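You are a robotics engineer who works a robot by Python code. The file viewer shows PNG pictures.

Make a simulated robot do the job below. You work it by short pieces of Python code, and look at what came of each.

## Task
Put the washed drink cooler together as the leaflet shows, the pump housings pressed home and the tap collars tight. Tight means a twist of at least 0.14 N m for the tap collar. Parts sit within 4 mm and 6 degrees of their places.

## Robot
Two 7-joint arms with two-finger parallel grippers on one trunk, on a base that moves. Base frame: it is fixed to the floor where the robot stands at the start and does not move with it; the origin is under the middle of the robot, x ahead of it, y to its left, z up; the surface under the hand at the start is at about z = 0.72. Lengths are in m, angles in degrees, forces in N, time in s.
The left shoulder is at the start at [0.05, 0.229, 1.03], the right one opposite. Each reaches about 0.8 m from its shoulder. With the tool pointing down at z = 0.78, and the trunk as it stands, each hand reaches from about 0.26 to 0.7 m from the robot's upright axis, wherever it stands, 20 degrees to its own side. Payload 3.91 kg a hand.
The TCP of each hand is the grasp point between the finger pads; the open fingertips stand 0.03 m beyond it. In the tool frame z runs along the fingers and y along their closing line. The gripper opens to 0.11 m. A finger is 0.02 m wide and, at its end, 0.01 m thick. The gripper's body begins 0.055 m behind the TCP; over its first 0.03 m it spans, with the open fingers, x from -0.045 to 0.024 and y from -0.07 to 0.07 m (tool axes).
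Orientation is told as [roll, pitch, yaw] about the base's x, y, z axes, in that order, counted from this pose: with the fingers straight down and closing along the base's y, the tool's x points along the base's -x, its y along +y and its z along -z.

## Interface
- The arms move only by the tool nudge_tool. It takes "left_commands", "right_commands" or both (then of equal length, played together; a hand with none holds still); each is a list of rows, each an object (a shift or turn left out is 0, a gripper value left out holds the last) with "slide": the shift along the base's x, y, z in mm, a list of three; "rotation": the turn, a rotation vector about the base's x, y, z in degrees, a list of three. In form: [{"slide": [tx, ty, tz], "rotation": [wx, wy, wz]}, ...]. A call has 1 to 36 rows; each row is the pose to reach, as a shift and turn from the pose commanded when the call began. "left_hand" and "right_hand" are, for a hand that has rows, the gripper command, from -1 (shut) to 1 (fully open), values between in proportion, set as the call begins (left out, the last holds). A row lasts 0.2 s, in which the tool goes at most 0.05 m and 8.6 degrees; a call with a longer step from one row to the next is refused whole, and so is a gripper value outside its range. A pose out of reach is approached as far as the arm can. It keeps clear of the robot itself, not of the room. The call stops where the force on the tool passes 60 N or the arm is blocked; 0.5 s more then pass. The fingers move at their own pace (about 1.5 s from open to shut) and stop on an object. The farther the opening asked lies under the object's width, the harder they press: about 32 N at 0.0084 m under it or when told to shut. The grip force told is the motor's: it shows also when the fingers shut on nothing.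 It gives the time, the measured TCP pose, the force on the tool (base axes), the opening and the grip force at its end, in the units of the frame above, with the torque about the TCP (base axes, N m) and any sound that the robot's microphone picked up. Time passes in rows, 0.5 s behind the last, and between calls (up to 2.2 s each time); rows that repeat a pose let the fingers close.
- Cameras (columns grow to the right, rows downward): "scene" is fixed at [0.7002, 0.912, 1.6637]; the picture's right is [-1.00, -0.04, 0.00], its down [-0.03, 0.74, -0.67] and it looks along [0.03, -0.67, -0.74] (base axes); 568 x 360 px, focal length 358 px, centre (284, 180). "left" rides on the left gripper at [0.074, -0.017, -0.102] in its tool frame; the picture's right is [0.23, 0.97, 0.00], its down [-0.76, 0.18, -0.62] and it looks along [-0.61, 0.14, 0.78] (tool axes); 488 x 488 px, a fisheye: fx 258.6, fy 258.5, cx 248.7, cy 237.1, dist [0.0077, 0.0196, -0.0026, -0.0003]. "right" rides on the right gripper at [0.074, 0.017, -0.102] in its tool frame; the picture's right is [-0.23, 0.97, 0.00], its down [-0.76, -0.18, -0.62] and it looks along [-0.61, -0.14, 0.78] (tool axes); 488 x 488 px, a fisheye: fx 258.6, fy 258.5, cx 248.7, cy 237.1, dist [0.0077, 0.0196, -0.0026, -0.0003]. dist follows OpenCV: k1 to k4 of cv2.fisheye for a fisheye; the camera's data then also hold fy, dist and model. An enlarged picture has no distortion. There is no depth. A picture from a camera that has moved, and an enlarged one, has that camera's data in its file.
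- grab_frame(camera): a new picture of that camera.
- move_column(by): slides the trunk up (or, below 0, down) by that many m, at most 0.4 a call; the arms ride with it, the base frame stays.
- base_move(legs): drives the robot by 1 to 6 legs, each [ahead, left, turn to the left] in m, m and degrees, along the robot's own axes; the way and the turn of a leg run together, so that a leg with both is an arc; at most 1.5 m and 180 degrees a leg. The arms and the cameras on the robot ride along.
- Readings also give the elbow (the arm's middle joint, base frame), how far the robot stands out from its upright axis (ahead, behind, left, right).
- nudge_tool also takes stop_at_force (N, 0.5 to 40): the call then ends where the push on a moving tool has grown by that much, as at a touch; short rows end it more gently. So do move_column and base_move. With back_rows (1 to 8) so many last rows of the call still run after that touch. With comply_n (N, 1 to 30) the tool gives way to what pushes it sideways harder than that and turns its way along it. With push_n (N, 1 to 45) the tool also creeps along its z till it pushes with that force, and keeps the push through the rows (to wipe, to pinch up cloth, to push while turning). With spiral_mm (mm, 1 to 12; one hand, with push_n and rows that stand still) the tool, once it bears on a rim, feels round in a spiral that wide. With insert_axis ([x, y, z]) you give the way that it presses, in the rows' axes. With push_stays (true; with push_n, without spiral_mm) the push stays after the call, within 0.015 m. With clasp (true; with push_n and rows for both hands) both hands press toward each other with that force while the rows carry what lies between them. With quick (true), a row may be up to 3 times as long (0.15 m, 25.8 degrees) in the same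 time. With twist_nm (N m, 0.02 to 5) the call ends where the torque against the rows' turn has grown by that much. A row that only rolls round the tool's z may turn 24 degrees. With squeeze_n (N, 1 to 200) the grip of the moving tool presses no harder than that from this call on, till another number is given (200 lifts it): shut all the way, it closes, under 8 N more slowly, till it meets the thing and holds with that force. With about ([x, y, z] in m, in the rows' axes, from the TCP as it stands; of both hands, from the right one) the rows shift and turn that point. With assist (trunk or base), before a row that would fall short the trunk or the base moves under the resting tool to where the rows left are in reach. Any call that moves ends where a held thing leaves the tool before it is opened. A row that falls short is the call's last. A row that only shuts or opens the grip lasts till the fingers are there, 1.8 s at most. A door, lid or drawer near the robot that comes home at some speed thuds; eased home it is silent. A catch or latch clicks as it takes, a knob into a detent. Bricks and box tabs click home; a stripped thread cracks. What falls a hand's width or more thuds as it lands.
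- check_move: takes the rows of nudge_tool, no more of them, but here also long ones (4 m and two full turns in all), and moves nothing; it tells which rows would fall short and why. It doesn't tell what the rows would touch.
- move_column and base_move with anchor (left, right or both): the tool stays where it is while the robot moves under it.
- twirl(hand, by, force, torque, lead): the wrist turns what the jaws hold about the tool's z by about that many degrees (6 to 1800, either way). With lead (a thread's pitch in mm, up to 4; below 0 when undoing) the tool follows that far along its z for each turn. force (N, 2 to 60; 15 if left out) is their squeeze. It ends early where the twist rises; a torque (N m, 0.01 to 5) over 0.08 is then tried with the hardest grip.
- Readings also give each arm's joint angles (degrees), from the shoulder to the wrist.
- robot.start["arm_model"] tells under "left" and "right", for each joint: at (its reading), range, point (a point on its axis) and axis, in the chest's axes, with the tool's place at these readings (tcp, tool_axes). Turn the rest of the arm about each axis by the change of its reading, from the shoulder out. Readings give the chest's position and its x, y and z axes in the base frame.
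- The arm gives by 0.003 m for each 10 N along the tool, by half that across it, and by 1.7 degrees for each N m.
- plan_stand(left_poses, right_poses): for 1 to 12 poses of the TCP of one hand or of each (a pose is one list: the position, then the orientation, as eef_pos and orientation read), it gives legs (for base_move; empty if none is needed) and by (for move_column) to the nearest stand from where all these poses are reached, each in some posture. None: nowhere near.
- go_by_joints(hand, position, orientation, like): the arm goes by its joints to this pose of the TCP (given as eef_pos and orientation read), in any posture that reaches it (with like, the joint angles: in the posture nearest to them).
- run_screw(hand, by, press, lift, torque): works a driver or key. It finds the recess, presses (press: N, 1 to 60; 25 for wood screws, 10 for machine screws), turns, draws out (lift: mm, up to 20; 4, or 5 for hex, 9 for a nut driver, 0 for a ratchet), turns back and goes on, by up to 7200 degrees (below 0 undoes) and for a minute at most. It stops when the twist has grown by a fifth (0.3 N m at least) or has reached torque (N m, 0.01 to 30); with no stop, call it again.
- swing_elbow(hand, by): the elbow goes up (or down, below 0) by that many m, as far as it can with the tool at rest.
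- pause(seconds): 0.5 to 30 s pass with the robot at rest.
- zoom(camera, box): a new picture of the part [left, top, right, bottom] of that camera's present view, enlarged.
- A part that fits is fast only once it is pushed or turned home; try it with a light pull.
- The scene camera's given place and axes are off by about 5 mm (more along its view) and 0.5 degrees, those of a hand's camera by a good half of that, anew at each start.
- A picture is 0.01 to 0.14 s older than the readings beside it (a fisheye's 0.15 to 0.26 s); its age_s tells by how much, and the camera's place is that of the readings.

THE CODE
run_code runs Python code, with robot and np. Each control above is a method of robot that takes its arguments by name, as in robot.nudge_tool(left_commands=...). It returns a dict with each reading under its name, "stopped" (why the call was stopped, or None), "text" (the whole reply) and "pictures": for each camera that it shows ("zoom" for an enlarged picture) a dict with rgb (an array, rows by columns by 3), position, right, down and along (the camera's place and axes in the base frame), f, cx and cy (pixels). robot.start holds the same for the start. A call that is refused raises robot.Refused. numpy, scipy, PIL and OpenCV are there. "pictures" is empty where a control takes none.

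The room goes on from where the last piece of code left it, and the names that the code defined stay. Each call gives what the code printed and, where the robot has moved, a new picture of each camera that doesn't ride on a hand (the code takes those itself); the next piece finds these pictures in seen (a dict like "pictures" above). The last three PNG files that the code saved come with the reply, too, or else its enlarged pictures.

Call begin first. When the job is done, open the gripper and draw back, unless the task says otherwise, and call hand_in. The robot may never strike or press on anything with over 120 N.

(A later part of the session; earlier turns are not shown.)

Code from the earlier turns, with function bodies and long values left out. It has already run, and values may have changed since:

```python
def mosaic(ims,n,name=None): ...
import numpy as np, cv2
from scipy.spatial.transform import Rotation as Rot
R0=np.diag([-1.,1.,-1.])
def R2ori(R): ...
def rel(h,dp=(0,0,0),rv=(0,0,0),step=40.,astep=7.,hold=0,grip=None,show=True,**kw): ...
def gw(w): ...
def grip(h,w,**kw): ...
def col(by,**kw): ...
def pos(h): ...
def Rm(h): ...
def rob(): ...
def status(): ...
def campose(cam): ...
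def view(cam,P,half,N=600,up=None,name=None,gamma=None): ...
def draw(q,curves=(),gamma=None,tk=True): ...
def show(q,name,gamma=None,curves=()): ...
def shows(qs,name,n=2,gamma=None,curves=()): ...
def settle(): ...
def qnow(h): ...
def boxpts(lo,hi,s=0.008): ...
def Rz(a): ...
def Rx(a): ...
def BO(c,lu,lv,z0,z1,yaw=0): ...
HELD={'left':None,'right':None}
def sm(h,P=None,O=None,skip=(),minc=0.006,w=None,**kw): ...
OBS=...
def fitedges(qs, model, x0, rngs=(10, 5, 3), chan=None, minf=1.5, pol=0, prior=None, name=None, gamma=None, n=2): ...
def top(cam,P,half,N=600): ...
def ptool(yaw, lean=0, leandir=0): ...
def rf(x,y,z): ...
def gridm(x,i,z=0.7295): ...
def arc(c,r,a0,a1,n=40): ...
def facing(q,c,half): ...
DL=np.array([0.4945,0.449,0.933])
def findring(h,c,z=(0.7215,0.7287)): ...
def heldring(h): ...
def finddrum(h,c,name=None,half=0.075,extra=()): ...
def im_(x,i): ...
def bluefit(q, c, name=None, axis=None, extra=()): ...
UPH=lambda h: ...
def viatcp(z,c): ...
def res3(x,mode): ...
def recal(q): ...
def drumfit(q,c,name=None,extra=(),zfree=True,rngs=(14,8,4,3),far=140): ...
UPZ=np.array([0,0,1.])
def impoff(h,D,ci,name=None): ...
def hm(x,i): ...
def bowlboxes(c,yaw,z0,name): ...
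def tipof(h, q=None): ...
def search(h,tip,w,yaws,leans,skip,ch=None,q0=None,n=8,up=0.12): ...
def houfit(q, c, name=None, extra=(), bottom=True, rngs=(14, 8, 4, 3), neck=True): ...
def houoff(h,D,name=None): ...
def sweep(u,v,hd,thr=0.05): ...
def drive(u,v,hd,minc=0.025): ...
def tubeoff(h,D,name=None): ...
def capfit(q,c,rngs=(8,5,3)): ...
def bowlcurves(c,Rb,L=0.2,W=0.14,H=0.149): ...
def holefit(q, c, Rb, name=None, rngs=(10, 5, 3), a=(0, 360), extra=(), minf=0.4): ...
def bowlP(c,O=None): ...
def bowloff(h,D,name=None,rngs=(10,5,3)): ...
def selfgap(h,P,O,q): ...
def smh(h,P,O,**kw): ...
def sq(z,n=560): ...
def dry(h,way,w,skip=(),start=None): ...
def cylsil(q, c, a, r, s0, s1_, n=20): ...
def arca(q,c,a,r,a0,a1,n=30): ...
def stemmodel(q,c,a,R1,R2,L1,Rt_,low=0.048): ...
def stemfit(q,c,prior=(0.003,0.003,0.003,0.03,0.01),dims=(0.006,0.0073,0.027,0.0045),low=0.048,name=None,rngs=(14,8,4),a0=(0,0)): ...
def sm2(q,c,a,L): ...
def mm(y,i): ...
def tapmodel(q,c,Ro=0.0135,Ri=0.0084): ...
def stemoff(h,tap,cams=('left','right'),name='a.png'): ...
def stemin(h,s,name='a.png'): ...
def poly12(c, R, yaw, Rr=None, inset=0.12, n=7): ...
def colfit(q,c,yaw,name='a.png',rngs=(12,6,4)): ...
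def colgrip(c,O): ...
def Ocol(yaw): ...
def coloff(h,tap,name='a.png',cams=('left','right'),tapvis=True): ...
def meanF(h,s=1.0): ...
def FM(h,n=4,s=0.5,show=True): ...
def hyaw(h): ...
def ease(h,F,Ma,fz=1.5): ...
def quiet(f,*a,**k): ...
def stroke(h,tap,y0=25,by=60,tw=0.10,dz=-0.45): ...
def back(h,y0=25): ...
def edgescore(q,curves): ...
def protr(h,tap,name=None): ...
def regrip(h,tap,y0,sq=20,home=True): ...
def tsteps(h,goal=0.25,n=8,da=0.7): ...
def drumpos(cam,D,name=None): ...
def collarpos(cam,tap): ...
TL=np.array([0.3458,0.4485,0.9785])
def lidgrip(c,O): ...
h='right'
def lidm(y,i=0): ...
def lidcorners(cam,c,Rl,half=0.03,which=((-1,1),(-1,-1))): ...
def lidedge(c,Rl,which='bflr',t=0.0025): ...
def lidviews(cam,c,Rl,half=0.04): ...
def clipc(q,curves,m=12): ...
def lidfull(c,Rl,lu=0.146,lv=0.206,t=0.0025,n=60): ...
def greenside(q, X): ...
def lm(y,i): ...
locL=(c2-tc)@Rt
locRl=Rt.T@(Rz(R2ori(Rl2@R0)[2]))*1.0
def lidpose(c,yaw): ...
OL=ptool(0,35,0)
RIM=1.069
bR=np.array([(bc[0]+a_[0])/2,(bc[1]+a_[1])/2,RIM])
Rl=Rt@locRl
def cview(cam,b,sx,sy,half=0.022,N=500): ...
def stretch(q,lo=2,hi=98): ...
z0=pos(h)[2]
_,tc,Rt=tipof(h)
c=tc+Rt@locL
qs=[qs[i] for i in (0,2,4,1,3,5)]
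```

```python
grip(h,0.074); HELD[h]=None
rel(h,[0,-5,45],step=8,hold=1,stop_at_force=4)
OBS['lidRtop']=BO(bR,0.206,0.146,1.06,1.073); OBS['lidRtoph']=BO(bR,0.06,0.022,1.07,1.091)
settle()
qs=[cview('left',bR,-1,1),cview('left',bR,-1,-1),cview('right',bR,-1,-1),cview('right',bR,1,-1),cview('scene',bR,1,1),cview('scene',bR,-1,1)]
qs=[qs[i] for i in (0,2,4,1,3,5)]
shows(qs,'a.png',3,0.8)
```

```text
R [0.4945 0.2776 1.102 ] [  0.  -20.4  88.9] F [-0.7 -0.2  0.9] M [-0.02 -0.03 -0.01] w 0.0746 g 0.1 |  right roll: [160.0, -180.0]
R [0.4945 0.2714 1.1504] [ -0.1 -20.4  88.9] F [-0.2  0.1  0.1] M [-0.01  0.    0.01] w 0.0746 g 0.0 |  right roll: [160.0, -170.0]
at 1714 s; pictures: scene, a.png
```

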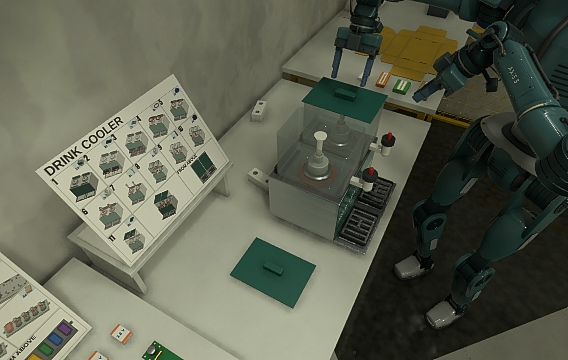

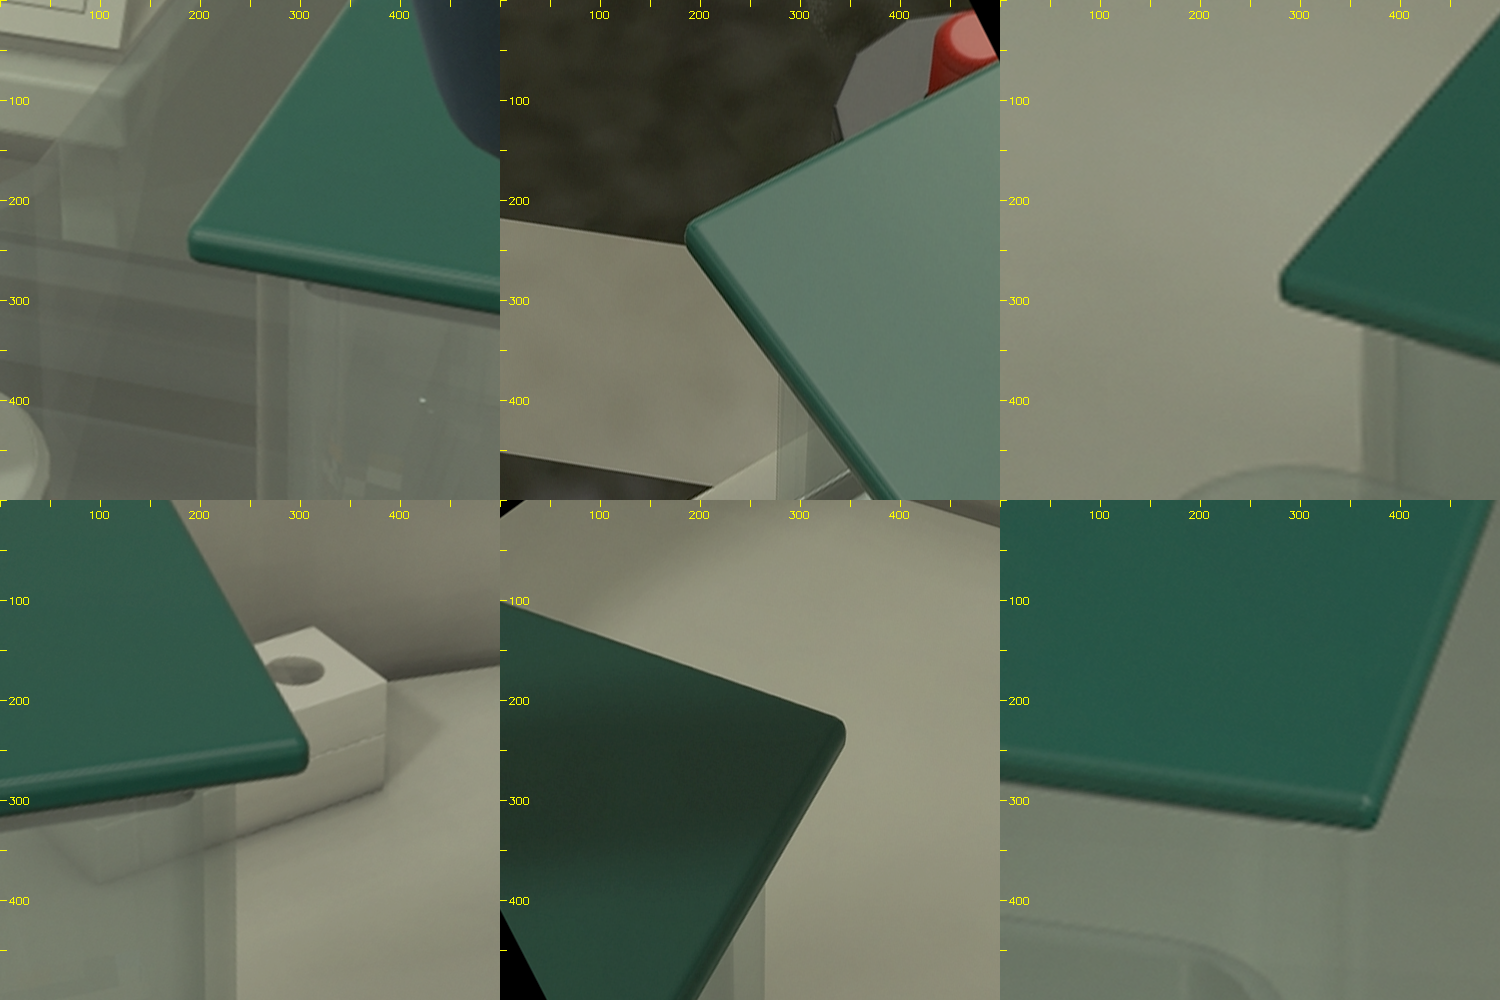

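```python
sm('right',[0.49,0.24,1.19],Rm('right'),step=15)
sm('right',rf(0.40,-0.36,1.19),ptool(rob()[2]),step=25,grip=gw(0.004))
sm('left',rf(0.42,0.10,1.19),ptool(rob()[2]-20,10,rob()[2]-20),step=25)
drive(-0.01,0.10,0); drive(-0.008,0.638,-50); status()
h='left'; lL=np.array([0.505,0.698,0.729]); O10=Rz(-90)@ptool(0,20)
way=[([0.44,0.66,1.17],ptool(-85,15,-85)),([0.50,0.71,1.02],O10),(lidgrip(lL,O10)+[0,0.02,0.12],O10)]
dry(h,way+[(lidgrip(lL,O10),O10)],0.078,skip=('lidL',))
```

```text
R [0.4899 0.2414 1.1891] [ -0.1 -20.4  88.9] F [-0.3  0.2 -0.6] M [-0.02  0.   -0.02] w 0.0746 g 0.1 |  right roll: [160.0, -170.0]
R [0.5235 0.1727 1.1886] [ 0.2  0.1 49.7] F [0.1 0.2 0.1] M [0.02 0.02 0.01] w 0.0042 g 0.1 |  right roll: [130.0, -210.0]
L [0.1849 0.4871 1.1903] [ 0.1 -9.8 29.5] F [-0.4  0.3 -0.1] M [ 0.02 -0.04  0.  ] w 0.0058 g 0.0 |  left roll: [220.0, -110.0]
robot [-0.0065  0.1034  0.3   ] None []
robot [ -0.0108   0.6356 -50.    ] None []
L [0.3418 0.3826 1.191 ] [  0.1  -9.8 -69.9] F [-0.5 -0.4  0.4] M [-0.01 -0.06 -0.01] w 0.0058 g 0.0 |  
R [-0.0228  0.1011  1.1893] [  0.3   0.1 -50. ] F [ 0.4 -0.3  0.4] M [-0.01  0.02 -0.01] w 0.0042 g 0.0 |  
robot [ -0.0108   0.6356 -50.    ] chest z 1.2693 travel [-0.489, 0.014] t 1729.9
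left q [93.4, 35.2, -73.1, 112.3, 91.4, -101.1, 56.7] elbow [0.4943 0.6513 1.2924]
right q [90.6, 71.8, -70.0, 109.0, 97.3, -109.3, 38.7] elbow [-0.2997  0.1715  1.276 ]
[0.44 0.66 1.17] q [ 86. 107. -66. 138. 107. -88.  -2.] err 0.0000 elbow [0.38 1.   1.28] | clear
[0.5  0.71 1.02] q [ 78. 115. -97. 126.  95. -55. -33.] err 0.0000 elbow [0.35 1.02 1.29] | clear
[0.505 0.726 0.882] q [  71.  101. -119.  112.   89.  -28.  -36.] err 0.0000 elbow [0.4  0.98 1.27] | clear
[0.505 0.706 0.762] q [  60.   77. -127.   92.   97.   -6.  -36.] err 0.0001 elbow [0.47 0.89 1.22] | fing-table 9
at 1730 s; pictures: scene
```

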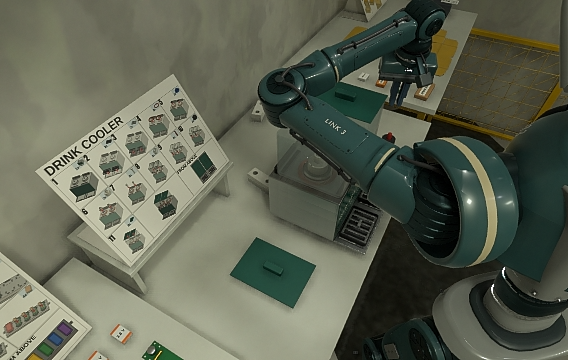

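```python
sm(h,[0.47,0.64,1.17],ptool(-85,15,-85),step=25,grip=gw(0.078))
sm(h,[0.50,0.72,1.04],O10,step=25)
col(-0.06)
sm(h,lidgrip(lL,O10)+[0,0.01,0.10],O10,step=20); print(qnow(h))
settle()
def lidfit(cam,c,Rl,name='a.png',prior=(0.005,0.005,0.002,0.3,0.3,3,0.0002,0.0002),rngs=(14,7,3),half=0.04):
    qs=lidviews(cam,c,Rl,half)
    msk=[[k&greenside(q,X) for k,X in zip(clipc(q,lidfull(c,Rl)),lidfull(c,Rl))] for q in qs]
    def lm(y,i):
        Rr=Rot.from_rotvec(np.radians(y[3:6])).as_matrix()@Rl
        return [X[k] for X,k in zip(lidfull(c+y[:3],Rr,y[6],y[7]),msk[i]) if k.sum()>3]
    x=fitedges(qs,lm,[0,0,0,0,0,0,0.146,0.206],rngs=rngs,minf=0.8,prior=prior,n=3)
    mosaic([draw(q,lm(x,i),0.7) for i,q in enumerate(qs)]+[np.zeros((450,450,3),np.uint8)],3,name)
    return c+x[:3],Rot.from_rotvec(np.radians(x[3:6])).as_matrix()@Rl
qa=top(h,lL,0.14,N=900)
xa=fitedges([qa],lambda y,i:lidm([y[0],y[1],0.729,y[2],0.146,0.206]),[0.505,0.698,-90],rngs=(25,14,6,3),minf=0.8,name='b.png',gamma=0.7)
c2,Rl2=lidfit(h,np.array([xa[0],xa[1],0.729]),Rz(xa[2])); print(c2,R2ori(Rl2@R0))
```

```text
L [0.4697 0.6404 1.1707] [  0.2 -15.2 -85.1] F [ 0.8 -0.5 -0.3] M [0.   0.01 0.01] w 0.0777 g 0.0 |  left roll: [170.0, -170.0]
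L [0.4999 0.7209 1.0408] [ -0.  -19.9 -89.9] F [-0.4 -0.2 -0.9] M [ 0.01 -0.04 -0.01] w 0.0777 g 0.1 |  left roll: [130.0, -210.0]
L [0.5045 0.7159 0.8596] [  0.  -19.8 -89.9] F [ 0.5  0.8 -0.6] M [0.01 0.   0.  ] w 0.0777 g 0.1 |  left roll: [130.0, -200.0]
[  74.5  105.  -114.   116.6   88.   -36.2  -34.2]
fit [  0.5054   0.6978 -90.1431] n 61 med px 0.43
fit [ 0.0002 -0.0012 -0.0006  0.067   0.156  -0.0231  0.1459  0.2061] n 172 med px 0.02
[0.5055 0.6966 0.7284] [ -0.1562   0.0666 -90.1663]
at 1739 s; pictures: scene, b.png, a.png
```

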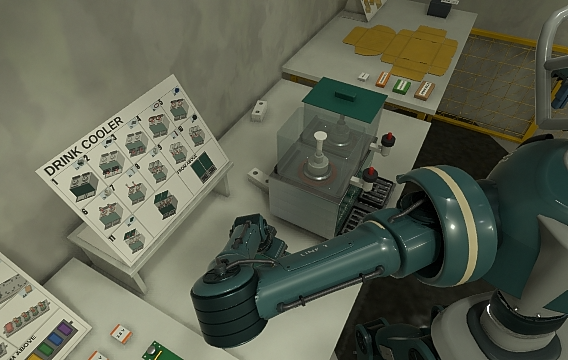

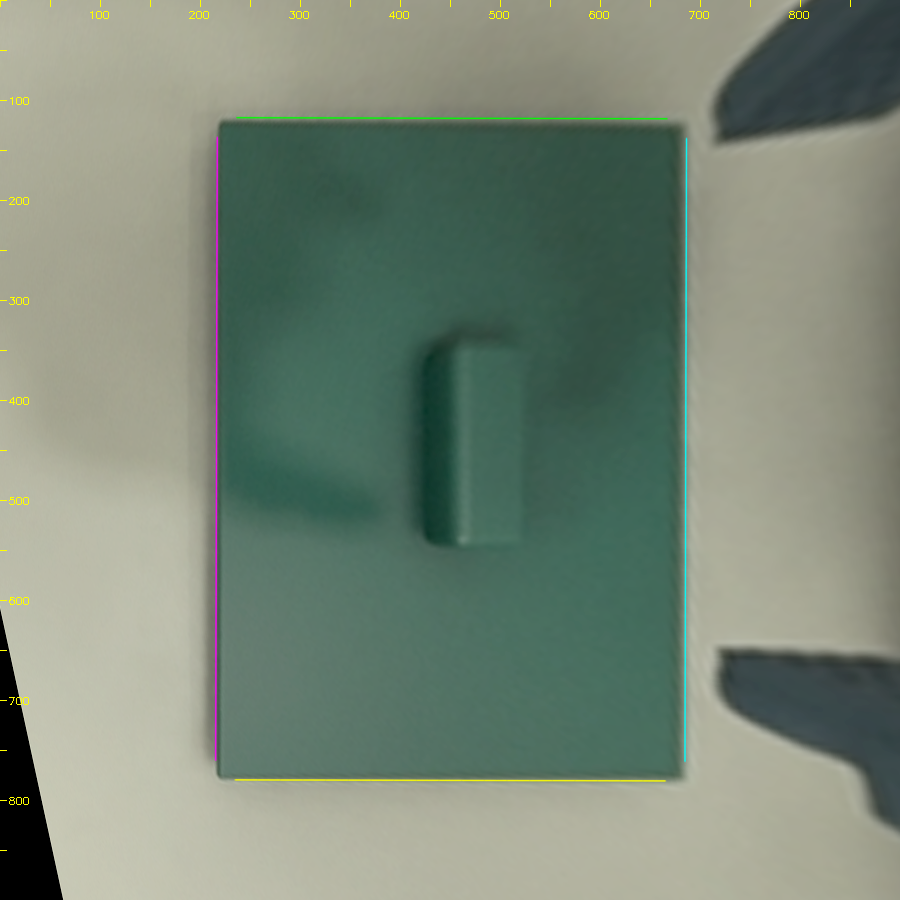

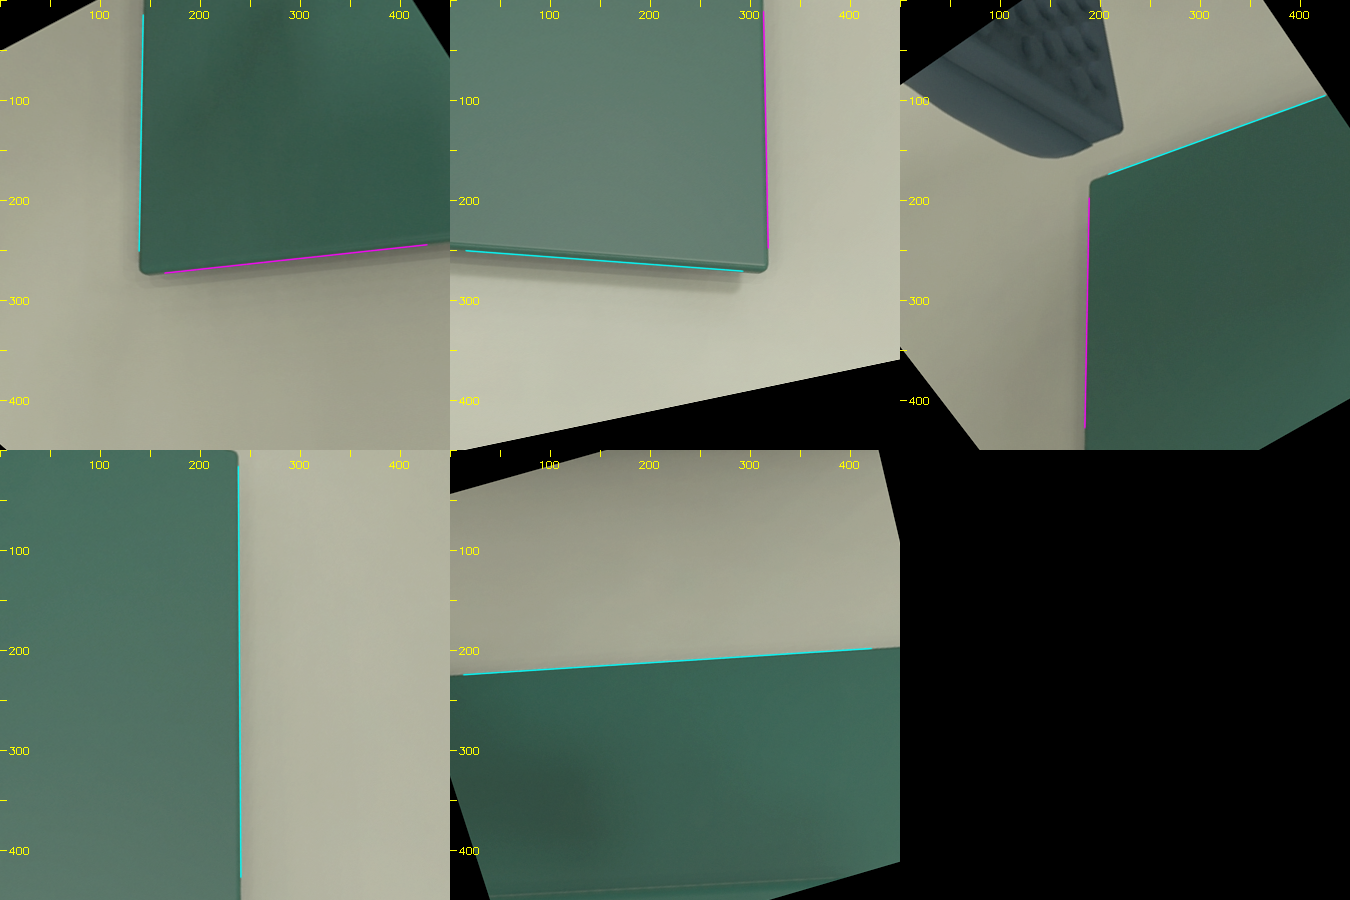

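```python
yl=R2ori(Rl2@R0)[2]; O10=Rz(yl)@ptool(0,20); lL2=np.array([c2[0],c2[1]+0.001,0.729])
tip,tc,Rt=tipof(h)
d=(lidgrip(lL2,O10)+[0,0,0.0225]-tc)*1000; rv=Rot.from_matrix(O10@Rt.T).as_rotvec(degrees=True); print(d,rv)
rel(h,d,rv,step=10,hold=2,stop_at_force=4)
rel(h,[0,0,-20],step=2.5,hold=2,stop_at_force=3); print(qnow(h))
grip(h,0.066)
grip(h,0.0,squeeze_n=25)
settle(); _,tca,Rta=tipof(h); FM(h,2)
locL=(np.array([c2[0],c2[1],0.7284])-tca)@Rta; locL[1]=0; locRl=Rta.T@Rz(yl)
rel(h,[0,0,12],step=2,hold=2,stop_at_force=5); rel(h,[0,0,40],step=8,hold=2,stop_at_force=5); F1,_=FM(h,2)
settle(); _,tc,Rt=tipof(h)
c3,Rl3=lidfit(h,tc+Rt@locL,Rt@locRl,prior=(0.003,0.003,0.003,0.5,0.5,1,0.0002,0.0002),rngs=(18,8,3))
locL=(c3-tc)@Rt; print(locL,R2ori(Rl3@R0)); locRl=Rt.T@Rl3
```

```text
[  0.4122 -10.7289 -75.7717] [-0.1602  0.0061 -0.2517]
L [0.5051 0.7049 0.7849] [ -0.1 -19.9 -90.4] F [-0.   0.5 -0.8] M [ 0.01 -0.03  0.01] w 0.0777 g 0.0 |  left roll: [140.0, -200.0]
L [0.5055 0.7065 0.7657] [  0.  -19.9 -90.4] F [-0.2 -0.1 -0.2] M [0.02 0.02 0.04] w 0.0777 g 0.0 |  left roll: [140.0, -200.0]
[  66.    88.3 -122.8  103.5   86.3  -17.3  -30.1]
L [0.5062 0.706  0.7662] [  0.  -19.9 -90.4] F [ 0.5 -0.6 -0.8] M [ 0.03 -0.02  0.02] w 0.0656 g 0.0 |  left roll: [140.0, -200.0]
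L [0.5061 0.706  0.7661] [ -0.1 -19.9 -90.4] F [ 0.6 -0.5  0.2] M [ 0.03 -0.03  0.03] w 0.0595 g 25.0 |  left roll: [140.0, -200.0]
  F [-0.08 -0.16 -0.15] M about collar [ 0.045  0.036 -0.009]
L [0.5061 0.7055 0.7765] [ -0.1 -19.9 -90.4] F [ 0.3 -0.3 -1.6] M [-0.    0.01  0.02] w 0.0592 g 24.4 |  left roll: [140.0, -200.0]
L [0.506  0.705  0.8184] [ -0.1 -19.9 -90.4] F [-0.1 -0.8 -1.1] M [-0.01 -0.03 -0.03] w 0.0592 g 24.7 |  left roll: [140.0, -200.0]
  F [ 0.16  0.27 -1.14] M about collar [ 0.012 -0.002  0.004]
fit [ 0.0001 -0.0001  0.0014 -0.0717  0.0639 -0.0482  0.1463  0.2059] n 169 med px 0.01
[0.0037 0.0001 0.0371] [ -0.1382  -0.0589 -90.1782]
at 1753 s; pictures: scene, a.png
```

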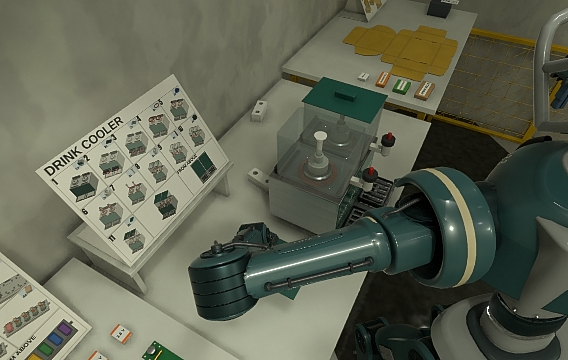

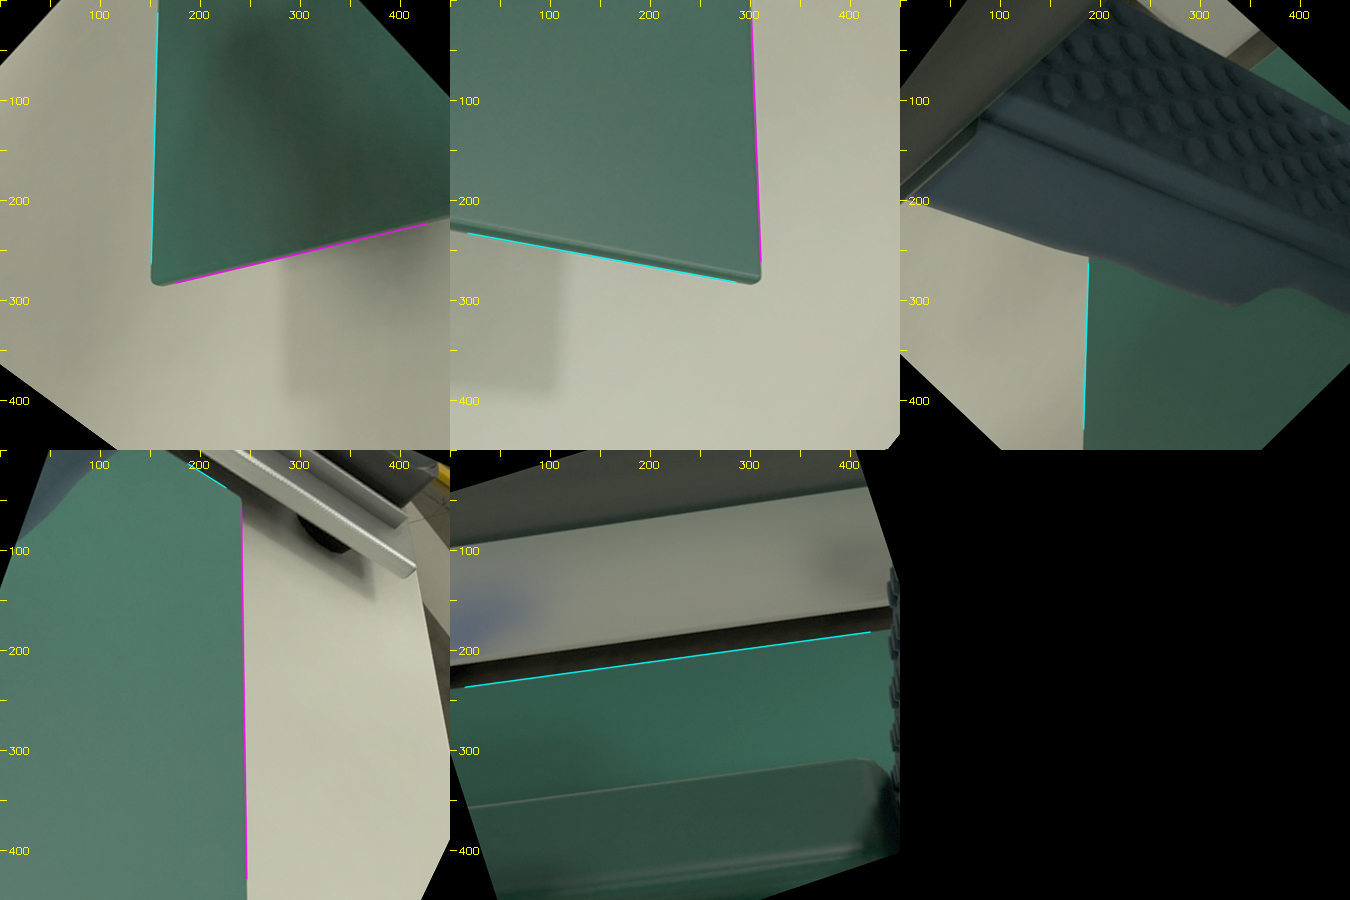

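```python
OBS.pop('lidL',None); OBS.pop('lidLh',None)
HELD[h]=locL+boxpts(np.array([-0.073,-0.103,-0.008]),np.array([0.073,0.103,0]),0.012)@locRl.T
smh(h,*lidpose([0.51,0.68,0.96],-90),step=20)
col(0.06)
smh(h,*lidpose([0.51,0.65,1.12],-90),step=20)
way=[([0.17,0.22,1.18],ptool(-25,15,-25)),([0.29,0.44,1.165],OL)]
dry('right',way,0.005)
for P,O in way: sm('right',P,O,step=25)
settle(); status()
a_,i1=drumpos('right',DL); b_,i2=collarpos('right',TL); print(a_,b_)
dirn=(a_-b_[:2]); byaw=np.degrees(np.arctan2(dirn[1],dirn[0])); bc=b_[:2]+0.1485*dirn/np.linalg.norm(dirn); print('bowl centre',bc,'yaw',byaw)
bL=np.array([(bc[0]+a_[0])/2,(bc[1]+a_[1])/2,RIM])
mosaic([cv2.resize(i,(500,500)) for i in (i1,i2)],2,'b.png')
```

```text
gap to arm, trunk [0.163 0.074]
L [0.5098 0.6901 0.9947] [ -0.  -20.  -89.9] F [-0.6 -1.3 -2.1] M [0.03 0.05 0.02] w 0.0592 g 24.5 |  left roll: [140.0, -200.0]
   gap to arm, trunk [0.14  0.076]
L [0.5083 0.659  1.1569] [  0.  -20.  -90.5] F [ 0.   0.  -0.8] M [-0.02 -0.01  0.02] w 0.0592 g 24.8 |  left roll: [150.0, -190.0]
[0.17 0.22 1.18] q [ 91.  43. -72. 116.  87. -96.  47.] err 0.0000 elbow [-0.14  0.14  1.28] | clear
[0.29  0.44  1.165] q [ 89.  10. -79. 121.  65. -82.  61.] err 0.0000 elbow [0.02 0.19 1.27] | clear
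R [0.1703 0.2191 1.1819] [ -0.5 -15.1 -24.9] F [0.8 0.5 0.2] M [-0.    0.01  0.02] w 0.0042 g 0.1 |  right roll: [120.0, -210.0]
R [0.2892 0.4399 1.1637] [  0.3 -35.1  -0.1] F [-0.7 -0.1 -0.4] M [-0.01 -0.   -0.01] w 0.0042 g 0.0 |  right roll: [130.0, -240.0]
L [0.5086 0.6592 1.1565] [  0.  -20.  -90.5] F [-0.4  0.  -1.2] M [-0.01  0.    0.03] w 0.0592 g 24.9 |  
R [0.2892 0.4401 1.1637] [  0.3 -35.1  -0.1] F [0.  0.1 0. ] M [ 0.01 -0.02 -0.01] w 0.0042 g 0.1 |  
robot [ -0.0108   0.6356 -50.    ] chest z 1.262 travel [-0.484, 0.019] t 1764.5
left q [85.5, 105.8, -71.4, 124.3, 106.4, -82.4, -21.1] elbow [0.3906 0.9929 1.2749]
right q [89.8, 10.6, -78.5, 120.9, 65.4, -82.2, 60.6] elbow [0.0225 0.1892 1.2669]
[0.4941 0.4477] [ 0.3455  0.4476 26.3635]
bowl centre [0.494  0.4477] yaw 0.030406354720328932
at 1765 s; pictures: scene, b.png
```

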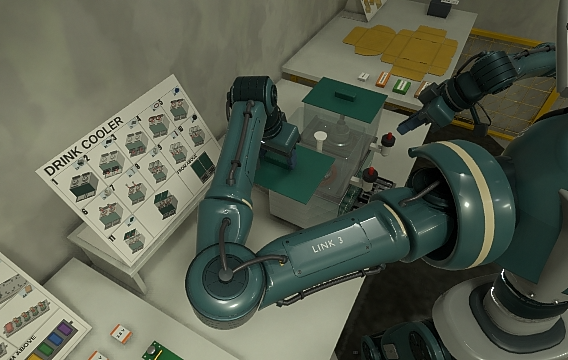

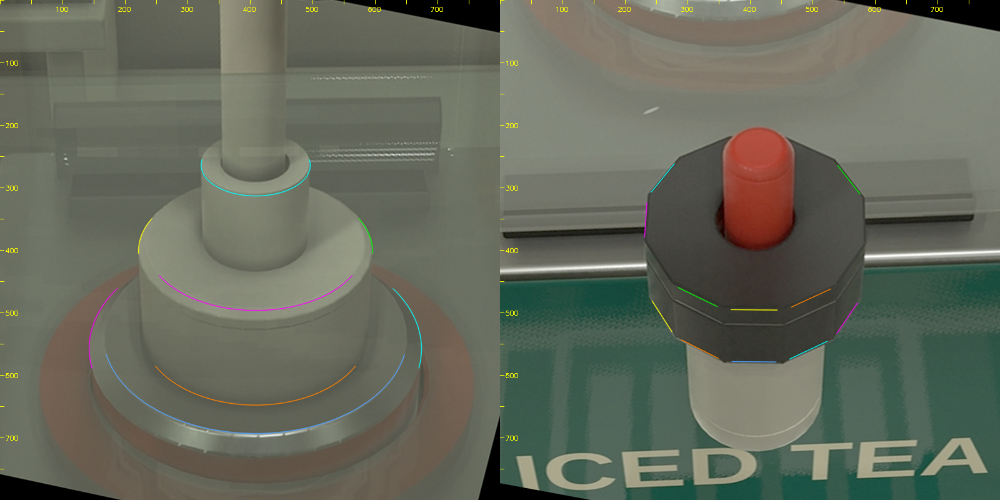

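```python
for P,O in [lidpose([bL[0],bL[1],1.12],-90+byaw),lidpose([bL[0],bL[1],1.095],-90+byaw)]: smh(h,P,O,step=15)
rel(h,[0,0,-11],step=2,hold=2,stop_at_force=2.5)
sm('right',[0.29,0.435,1.165],OL,step=10)
settle(); _,tc,Rt=tipof(h); c=tc+Rt@locL; Rl=Rt@locRl; print(c,R2ori(Rl@R0),campose('right')['position'],campose('left')['position'])
def four():
    qs=[cview('right',bL,-1,1),cview('left',bL,1,1),cview('scene',bL,1,1),cview('right',bL,-1,-1),cview('left',bL,-1,1),cview('scene',bL,-1,1)]
    shows(qs,'a.png',3,0.8)
four()
```

```text
gap to arm, trunk [0.138 0.074]
L [0.4954 0.4572 1.1569] [ -0.1 -19.9 -90.1] F [ 1.3  0.4 -1.5] M [ 0.04 -0.   -0.02] w 0.0592 g 24.7 |  left roll: [170.0, -160.0]
   gap to arm, trunk [0.139 0.175]
   near: held-bowlLl 17, held-bowlLb 17, held-bowlLr 17, held-bowlLf 17, held-lidRtop 20
L [0.4947 0.4573 1.1313] [ -0. -20. -90.] F [ 1.  -0.4 -1.3] M [-0.01 -0.    0.02] w 0.0592 g 24.9 |  left roll: [170.0, -160.0]
L [0.4938 0.4589 1.1194] [  0.  -19.9 -90.2] F [-0.5 -0.4 -1.5] M [ 0.01 -0.    0.  ] w 0.0592 g 23.8 |  left roll: [170.0, -160.0]
R [0.2903 0.4349 1.1659] [  0.4 -35.1  -0.1] F [-0.5  0.1 -0.4] M [ 0.01 -0.   -0.02] w 0.0042 g 0.1 |  right roll: [130.0, -240.0]
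[0.4932 0.4483 1.0832] [ -0.1288  -0.0964 -89.8453] [0.1713 0.452  1.2048] [0.4759 0.5606 1.19  ]
at 1772 s; pictures: scene, a.png
```

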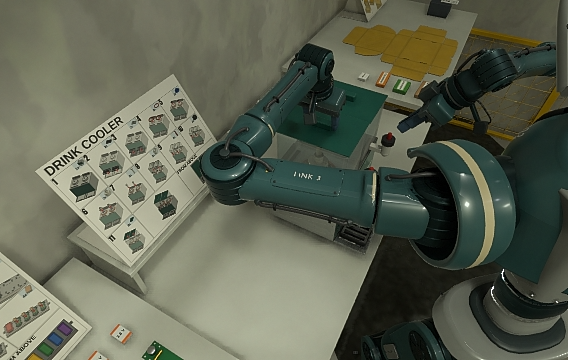

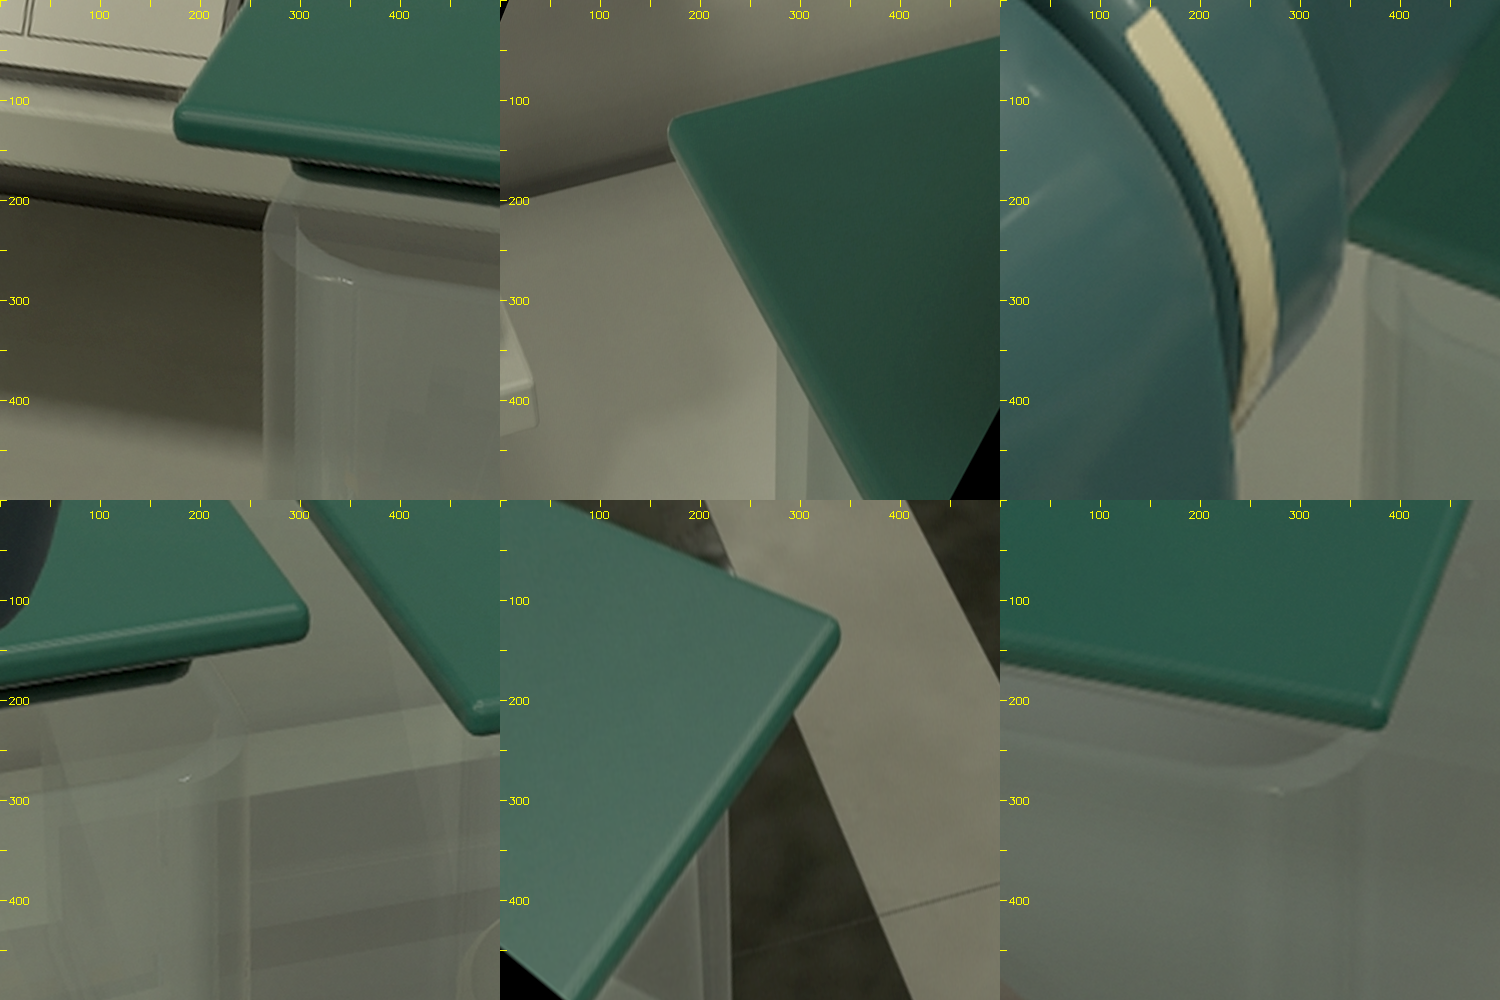

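```python
rel(h,[-0.2,-1.6,0],[0,0,-0.1],hold=2,about=Rm(h)@locL,show=False)
z0=pos(h)[2]
rel(h,[0,0,-17],step=0.6,hold=2,stop_at_force=3)
FM(h,3); settle(); _,tc,Rt=tipof(h); c=tc+Rt@locL; print('lid top',c,'went',pos(h)[2]-z0)
four()
```

```text
L [0.4934 0.4556 1.1078] [ -0.1 -19.9 -90.1] F [0.3 0.1 0.3] M [0.06 0.02 0.  ] w 0.0592 g 24.0 | STOP stopped in row 26 (left hand): touch left roll: [170.0, -160.0]
  F [ 0.13 -0.33  0.18] M about collar [ 0.037  0.017 -0.021]
lid top [0.4934 0.4462 1.0715] went -0.012600000000000167
at 1780 s; pictures: scene, a.png
```

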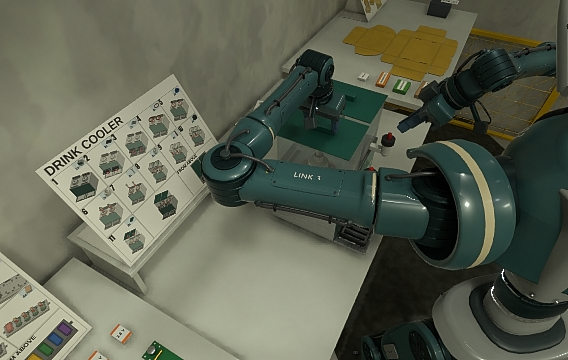

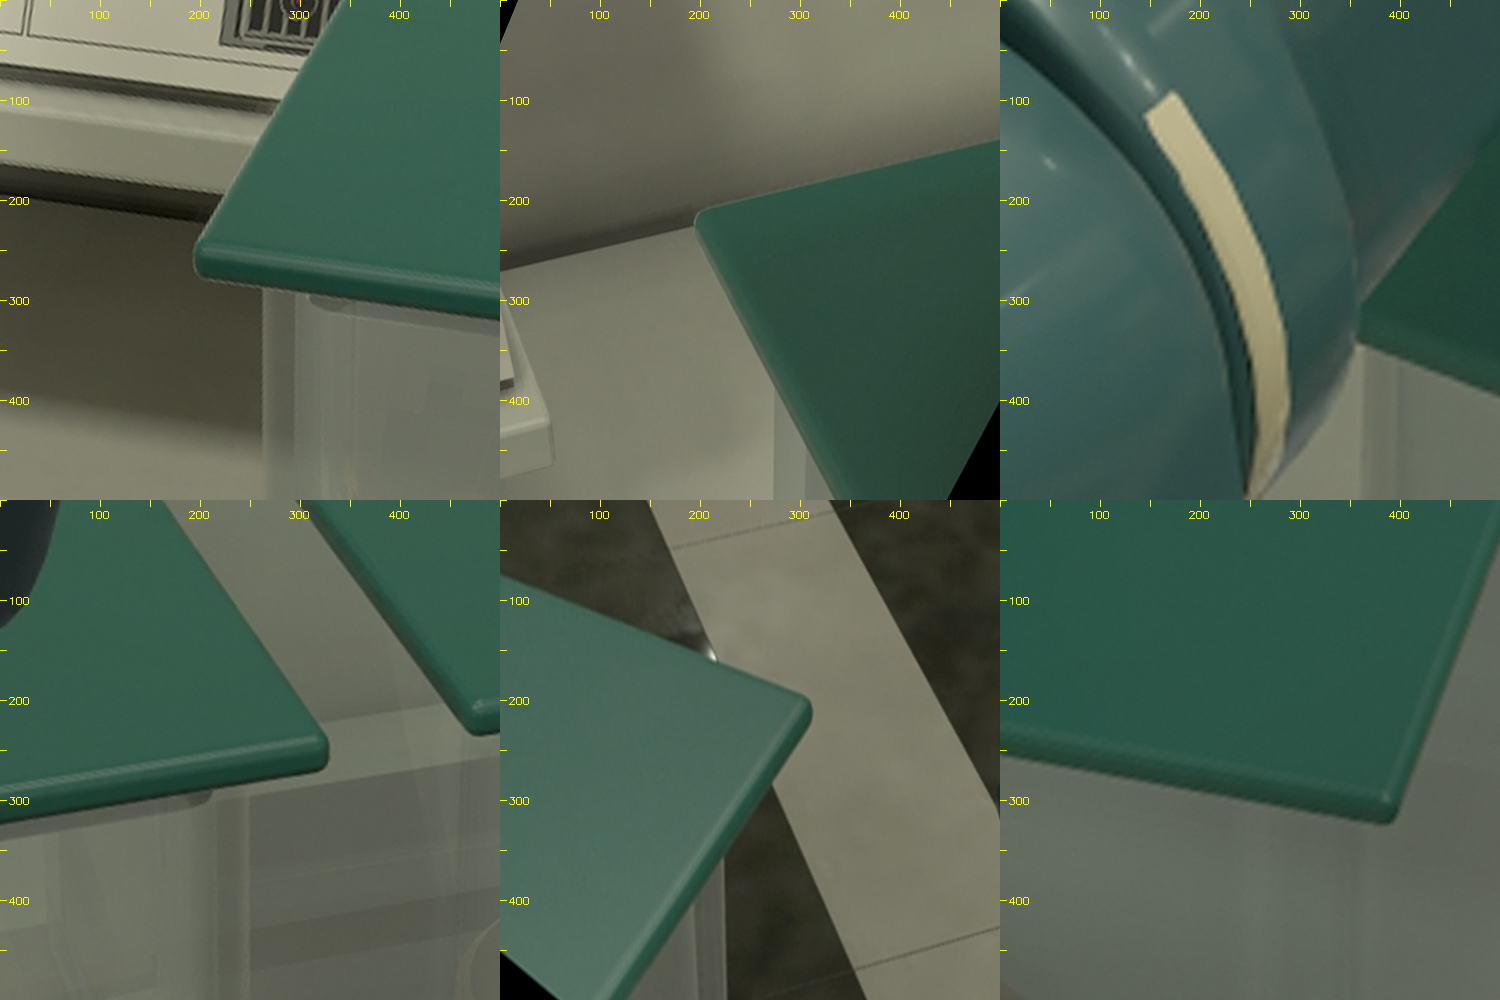

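```python
grip(h,0.074); HELD[h]=None
rel(h,[0,5,45],step=8,hold=1,stop_at_force=4)
OBS['lidLtop']=BO(bL,0.206,0.146,1.06,1.073); OBS['lidLtoph']=BO(bL,0.06,0.022,1.07,1.091)
sm(h,[0.49,0.50,1.19],Rm(h),step=15)
sm(h,[0.49,0.62,1.18],ptool(-90,25,-90),step=20)
sm('right',[0.26,0.37,1.16],OL,step=15)
settle()
four()
q1=view('right',[0.45,0.369,0.95],0.2,up=UPZ,N=900); show(q1,'b.png',0.8)
q2=view('left',[0.47,0.42,0.96],0.19,up=UPZ,N=900); show(q2,'c.png',0.8)
```

```text
L [0.4935 0.4556 1.1078] [ -0.1 -19.9 -90.1] F [ 0.1  0.7 -0.6] M [0.02 0.01 0.  ] w 0.0744 g 0.1 |  left roll: [170.0, -160.0]
L [0.4926 0.462  1.153 ] [  0.  -19.9 -90.1] F [-0.  -0.9 -0.2] M [-0.02  0.    0.  ] w 0.0744 g 0.1 |  left roll: [170.0, -160.0]
L [0.4907 0.4991 1.1883] [  0.  -19.9 -90.1] F [-0.8  0.1 -0.2] M [-0.03  0.02  0.04] w 0.0744 g 0.1 |  left roll: [170.0, -170.0]
L [0.4892 0.6173 1.18  ] [  0.3 -24.8 -90.2] F [-0.1  0.4  0.2] M [ 0.01  0.   -0.01] w 0.0744 g 0.1 |  left roll: [160.0, -180.0]
R [0.259  0.3695 1.159 ] [  0.4 -35.1   0. ] F [-0.1  0.   0. ] M [-0.03 -0.01  0.  ] w 0.0042 g 0.1 |  right roll: [140.0, -230.0]
at 1789 s; pictures: scene, a.png, b.png, c.png
```

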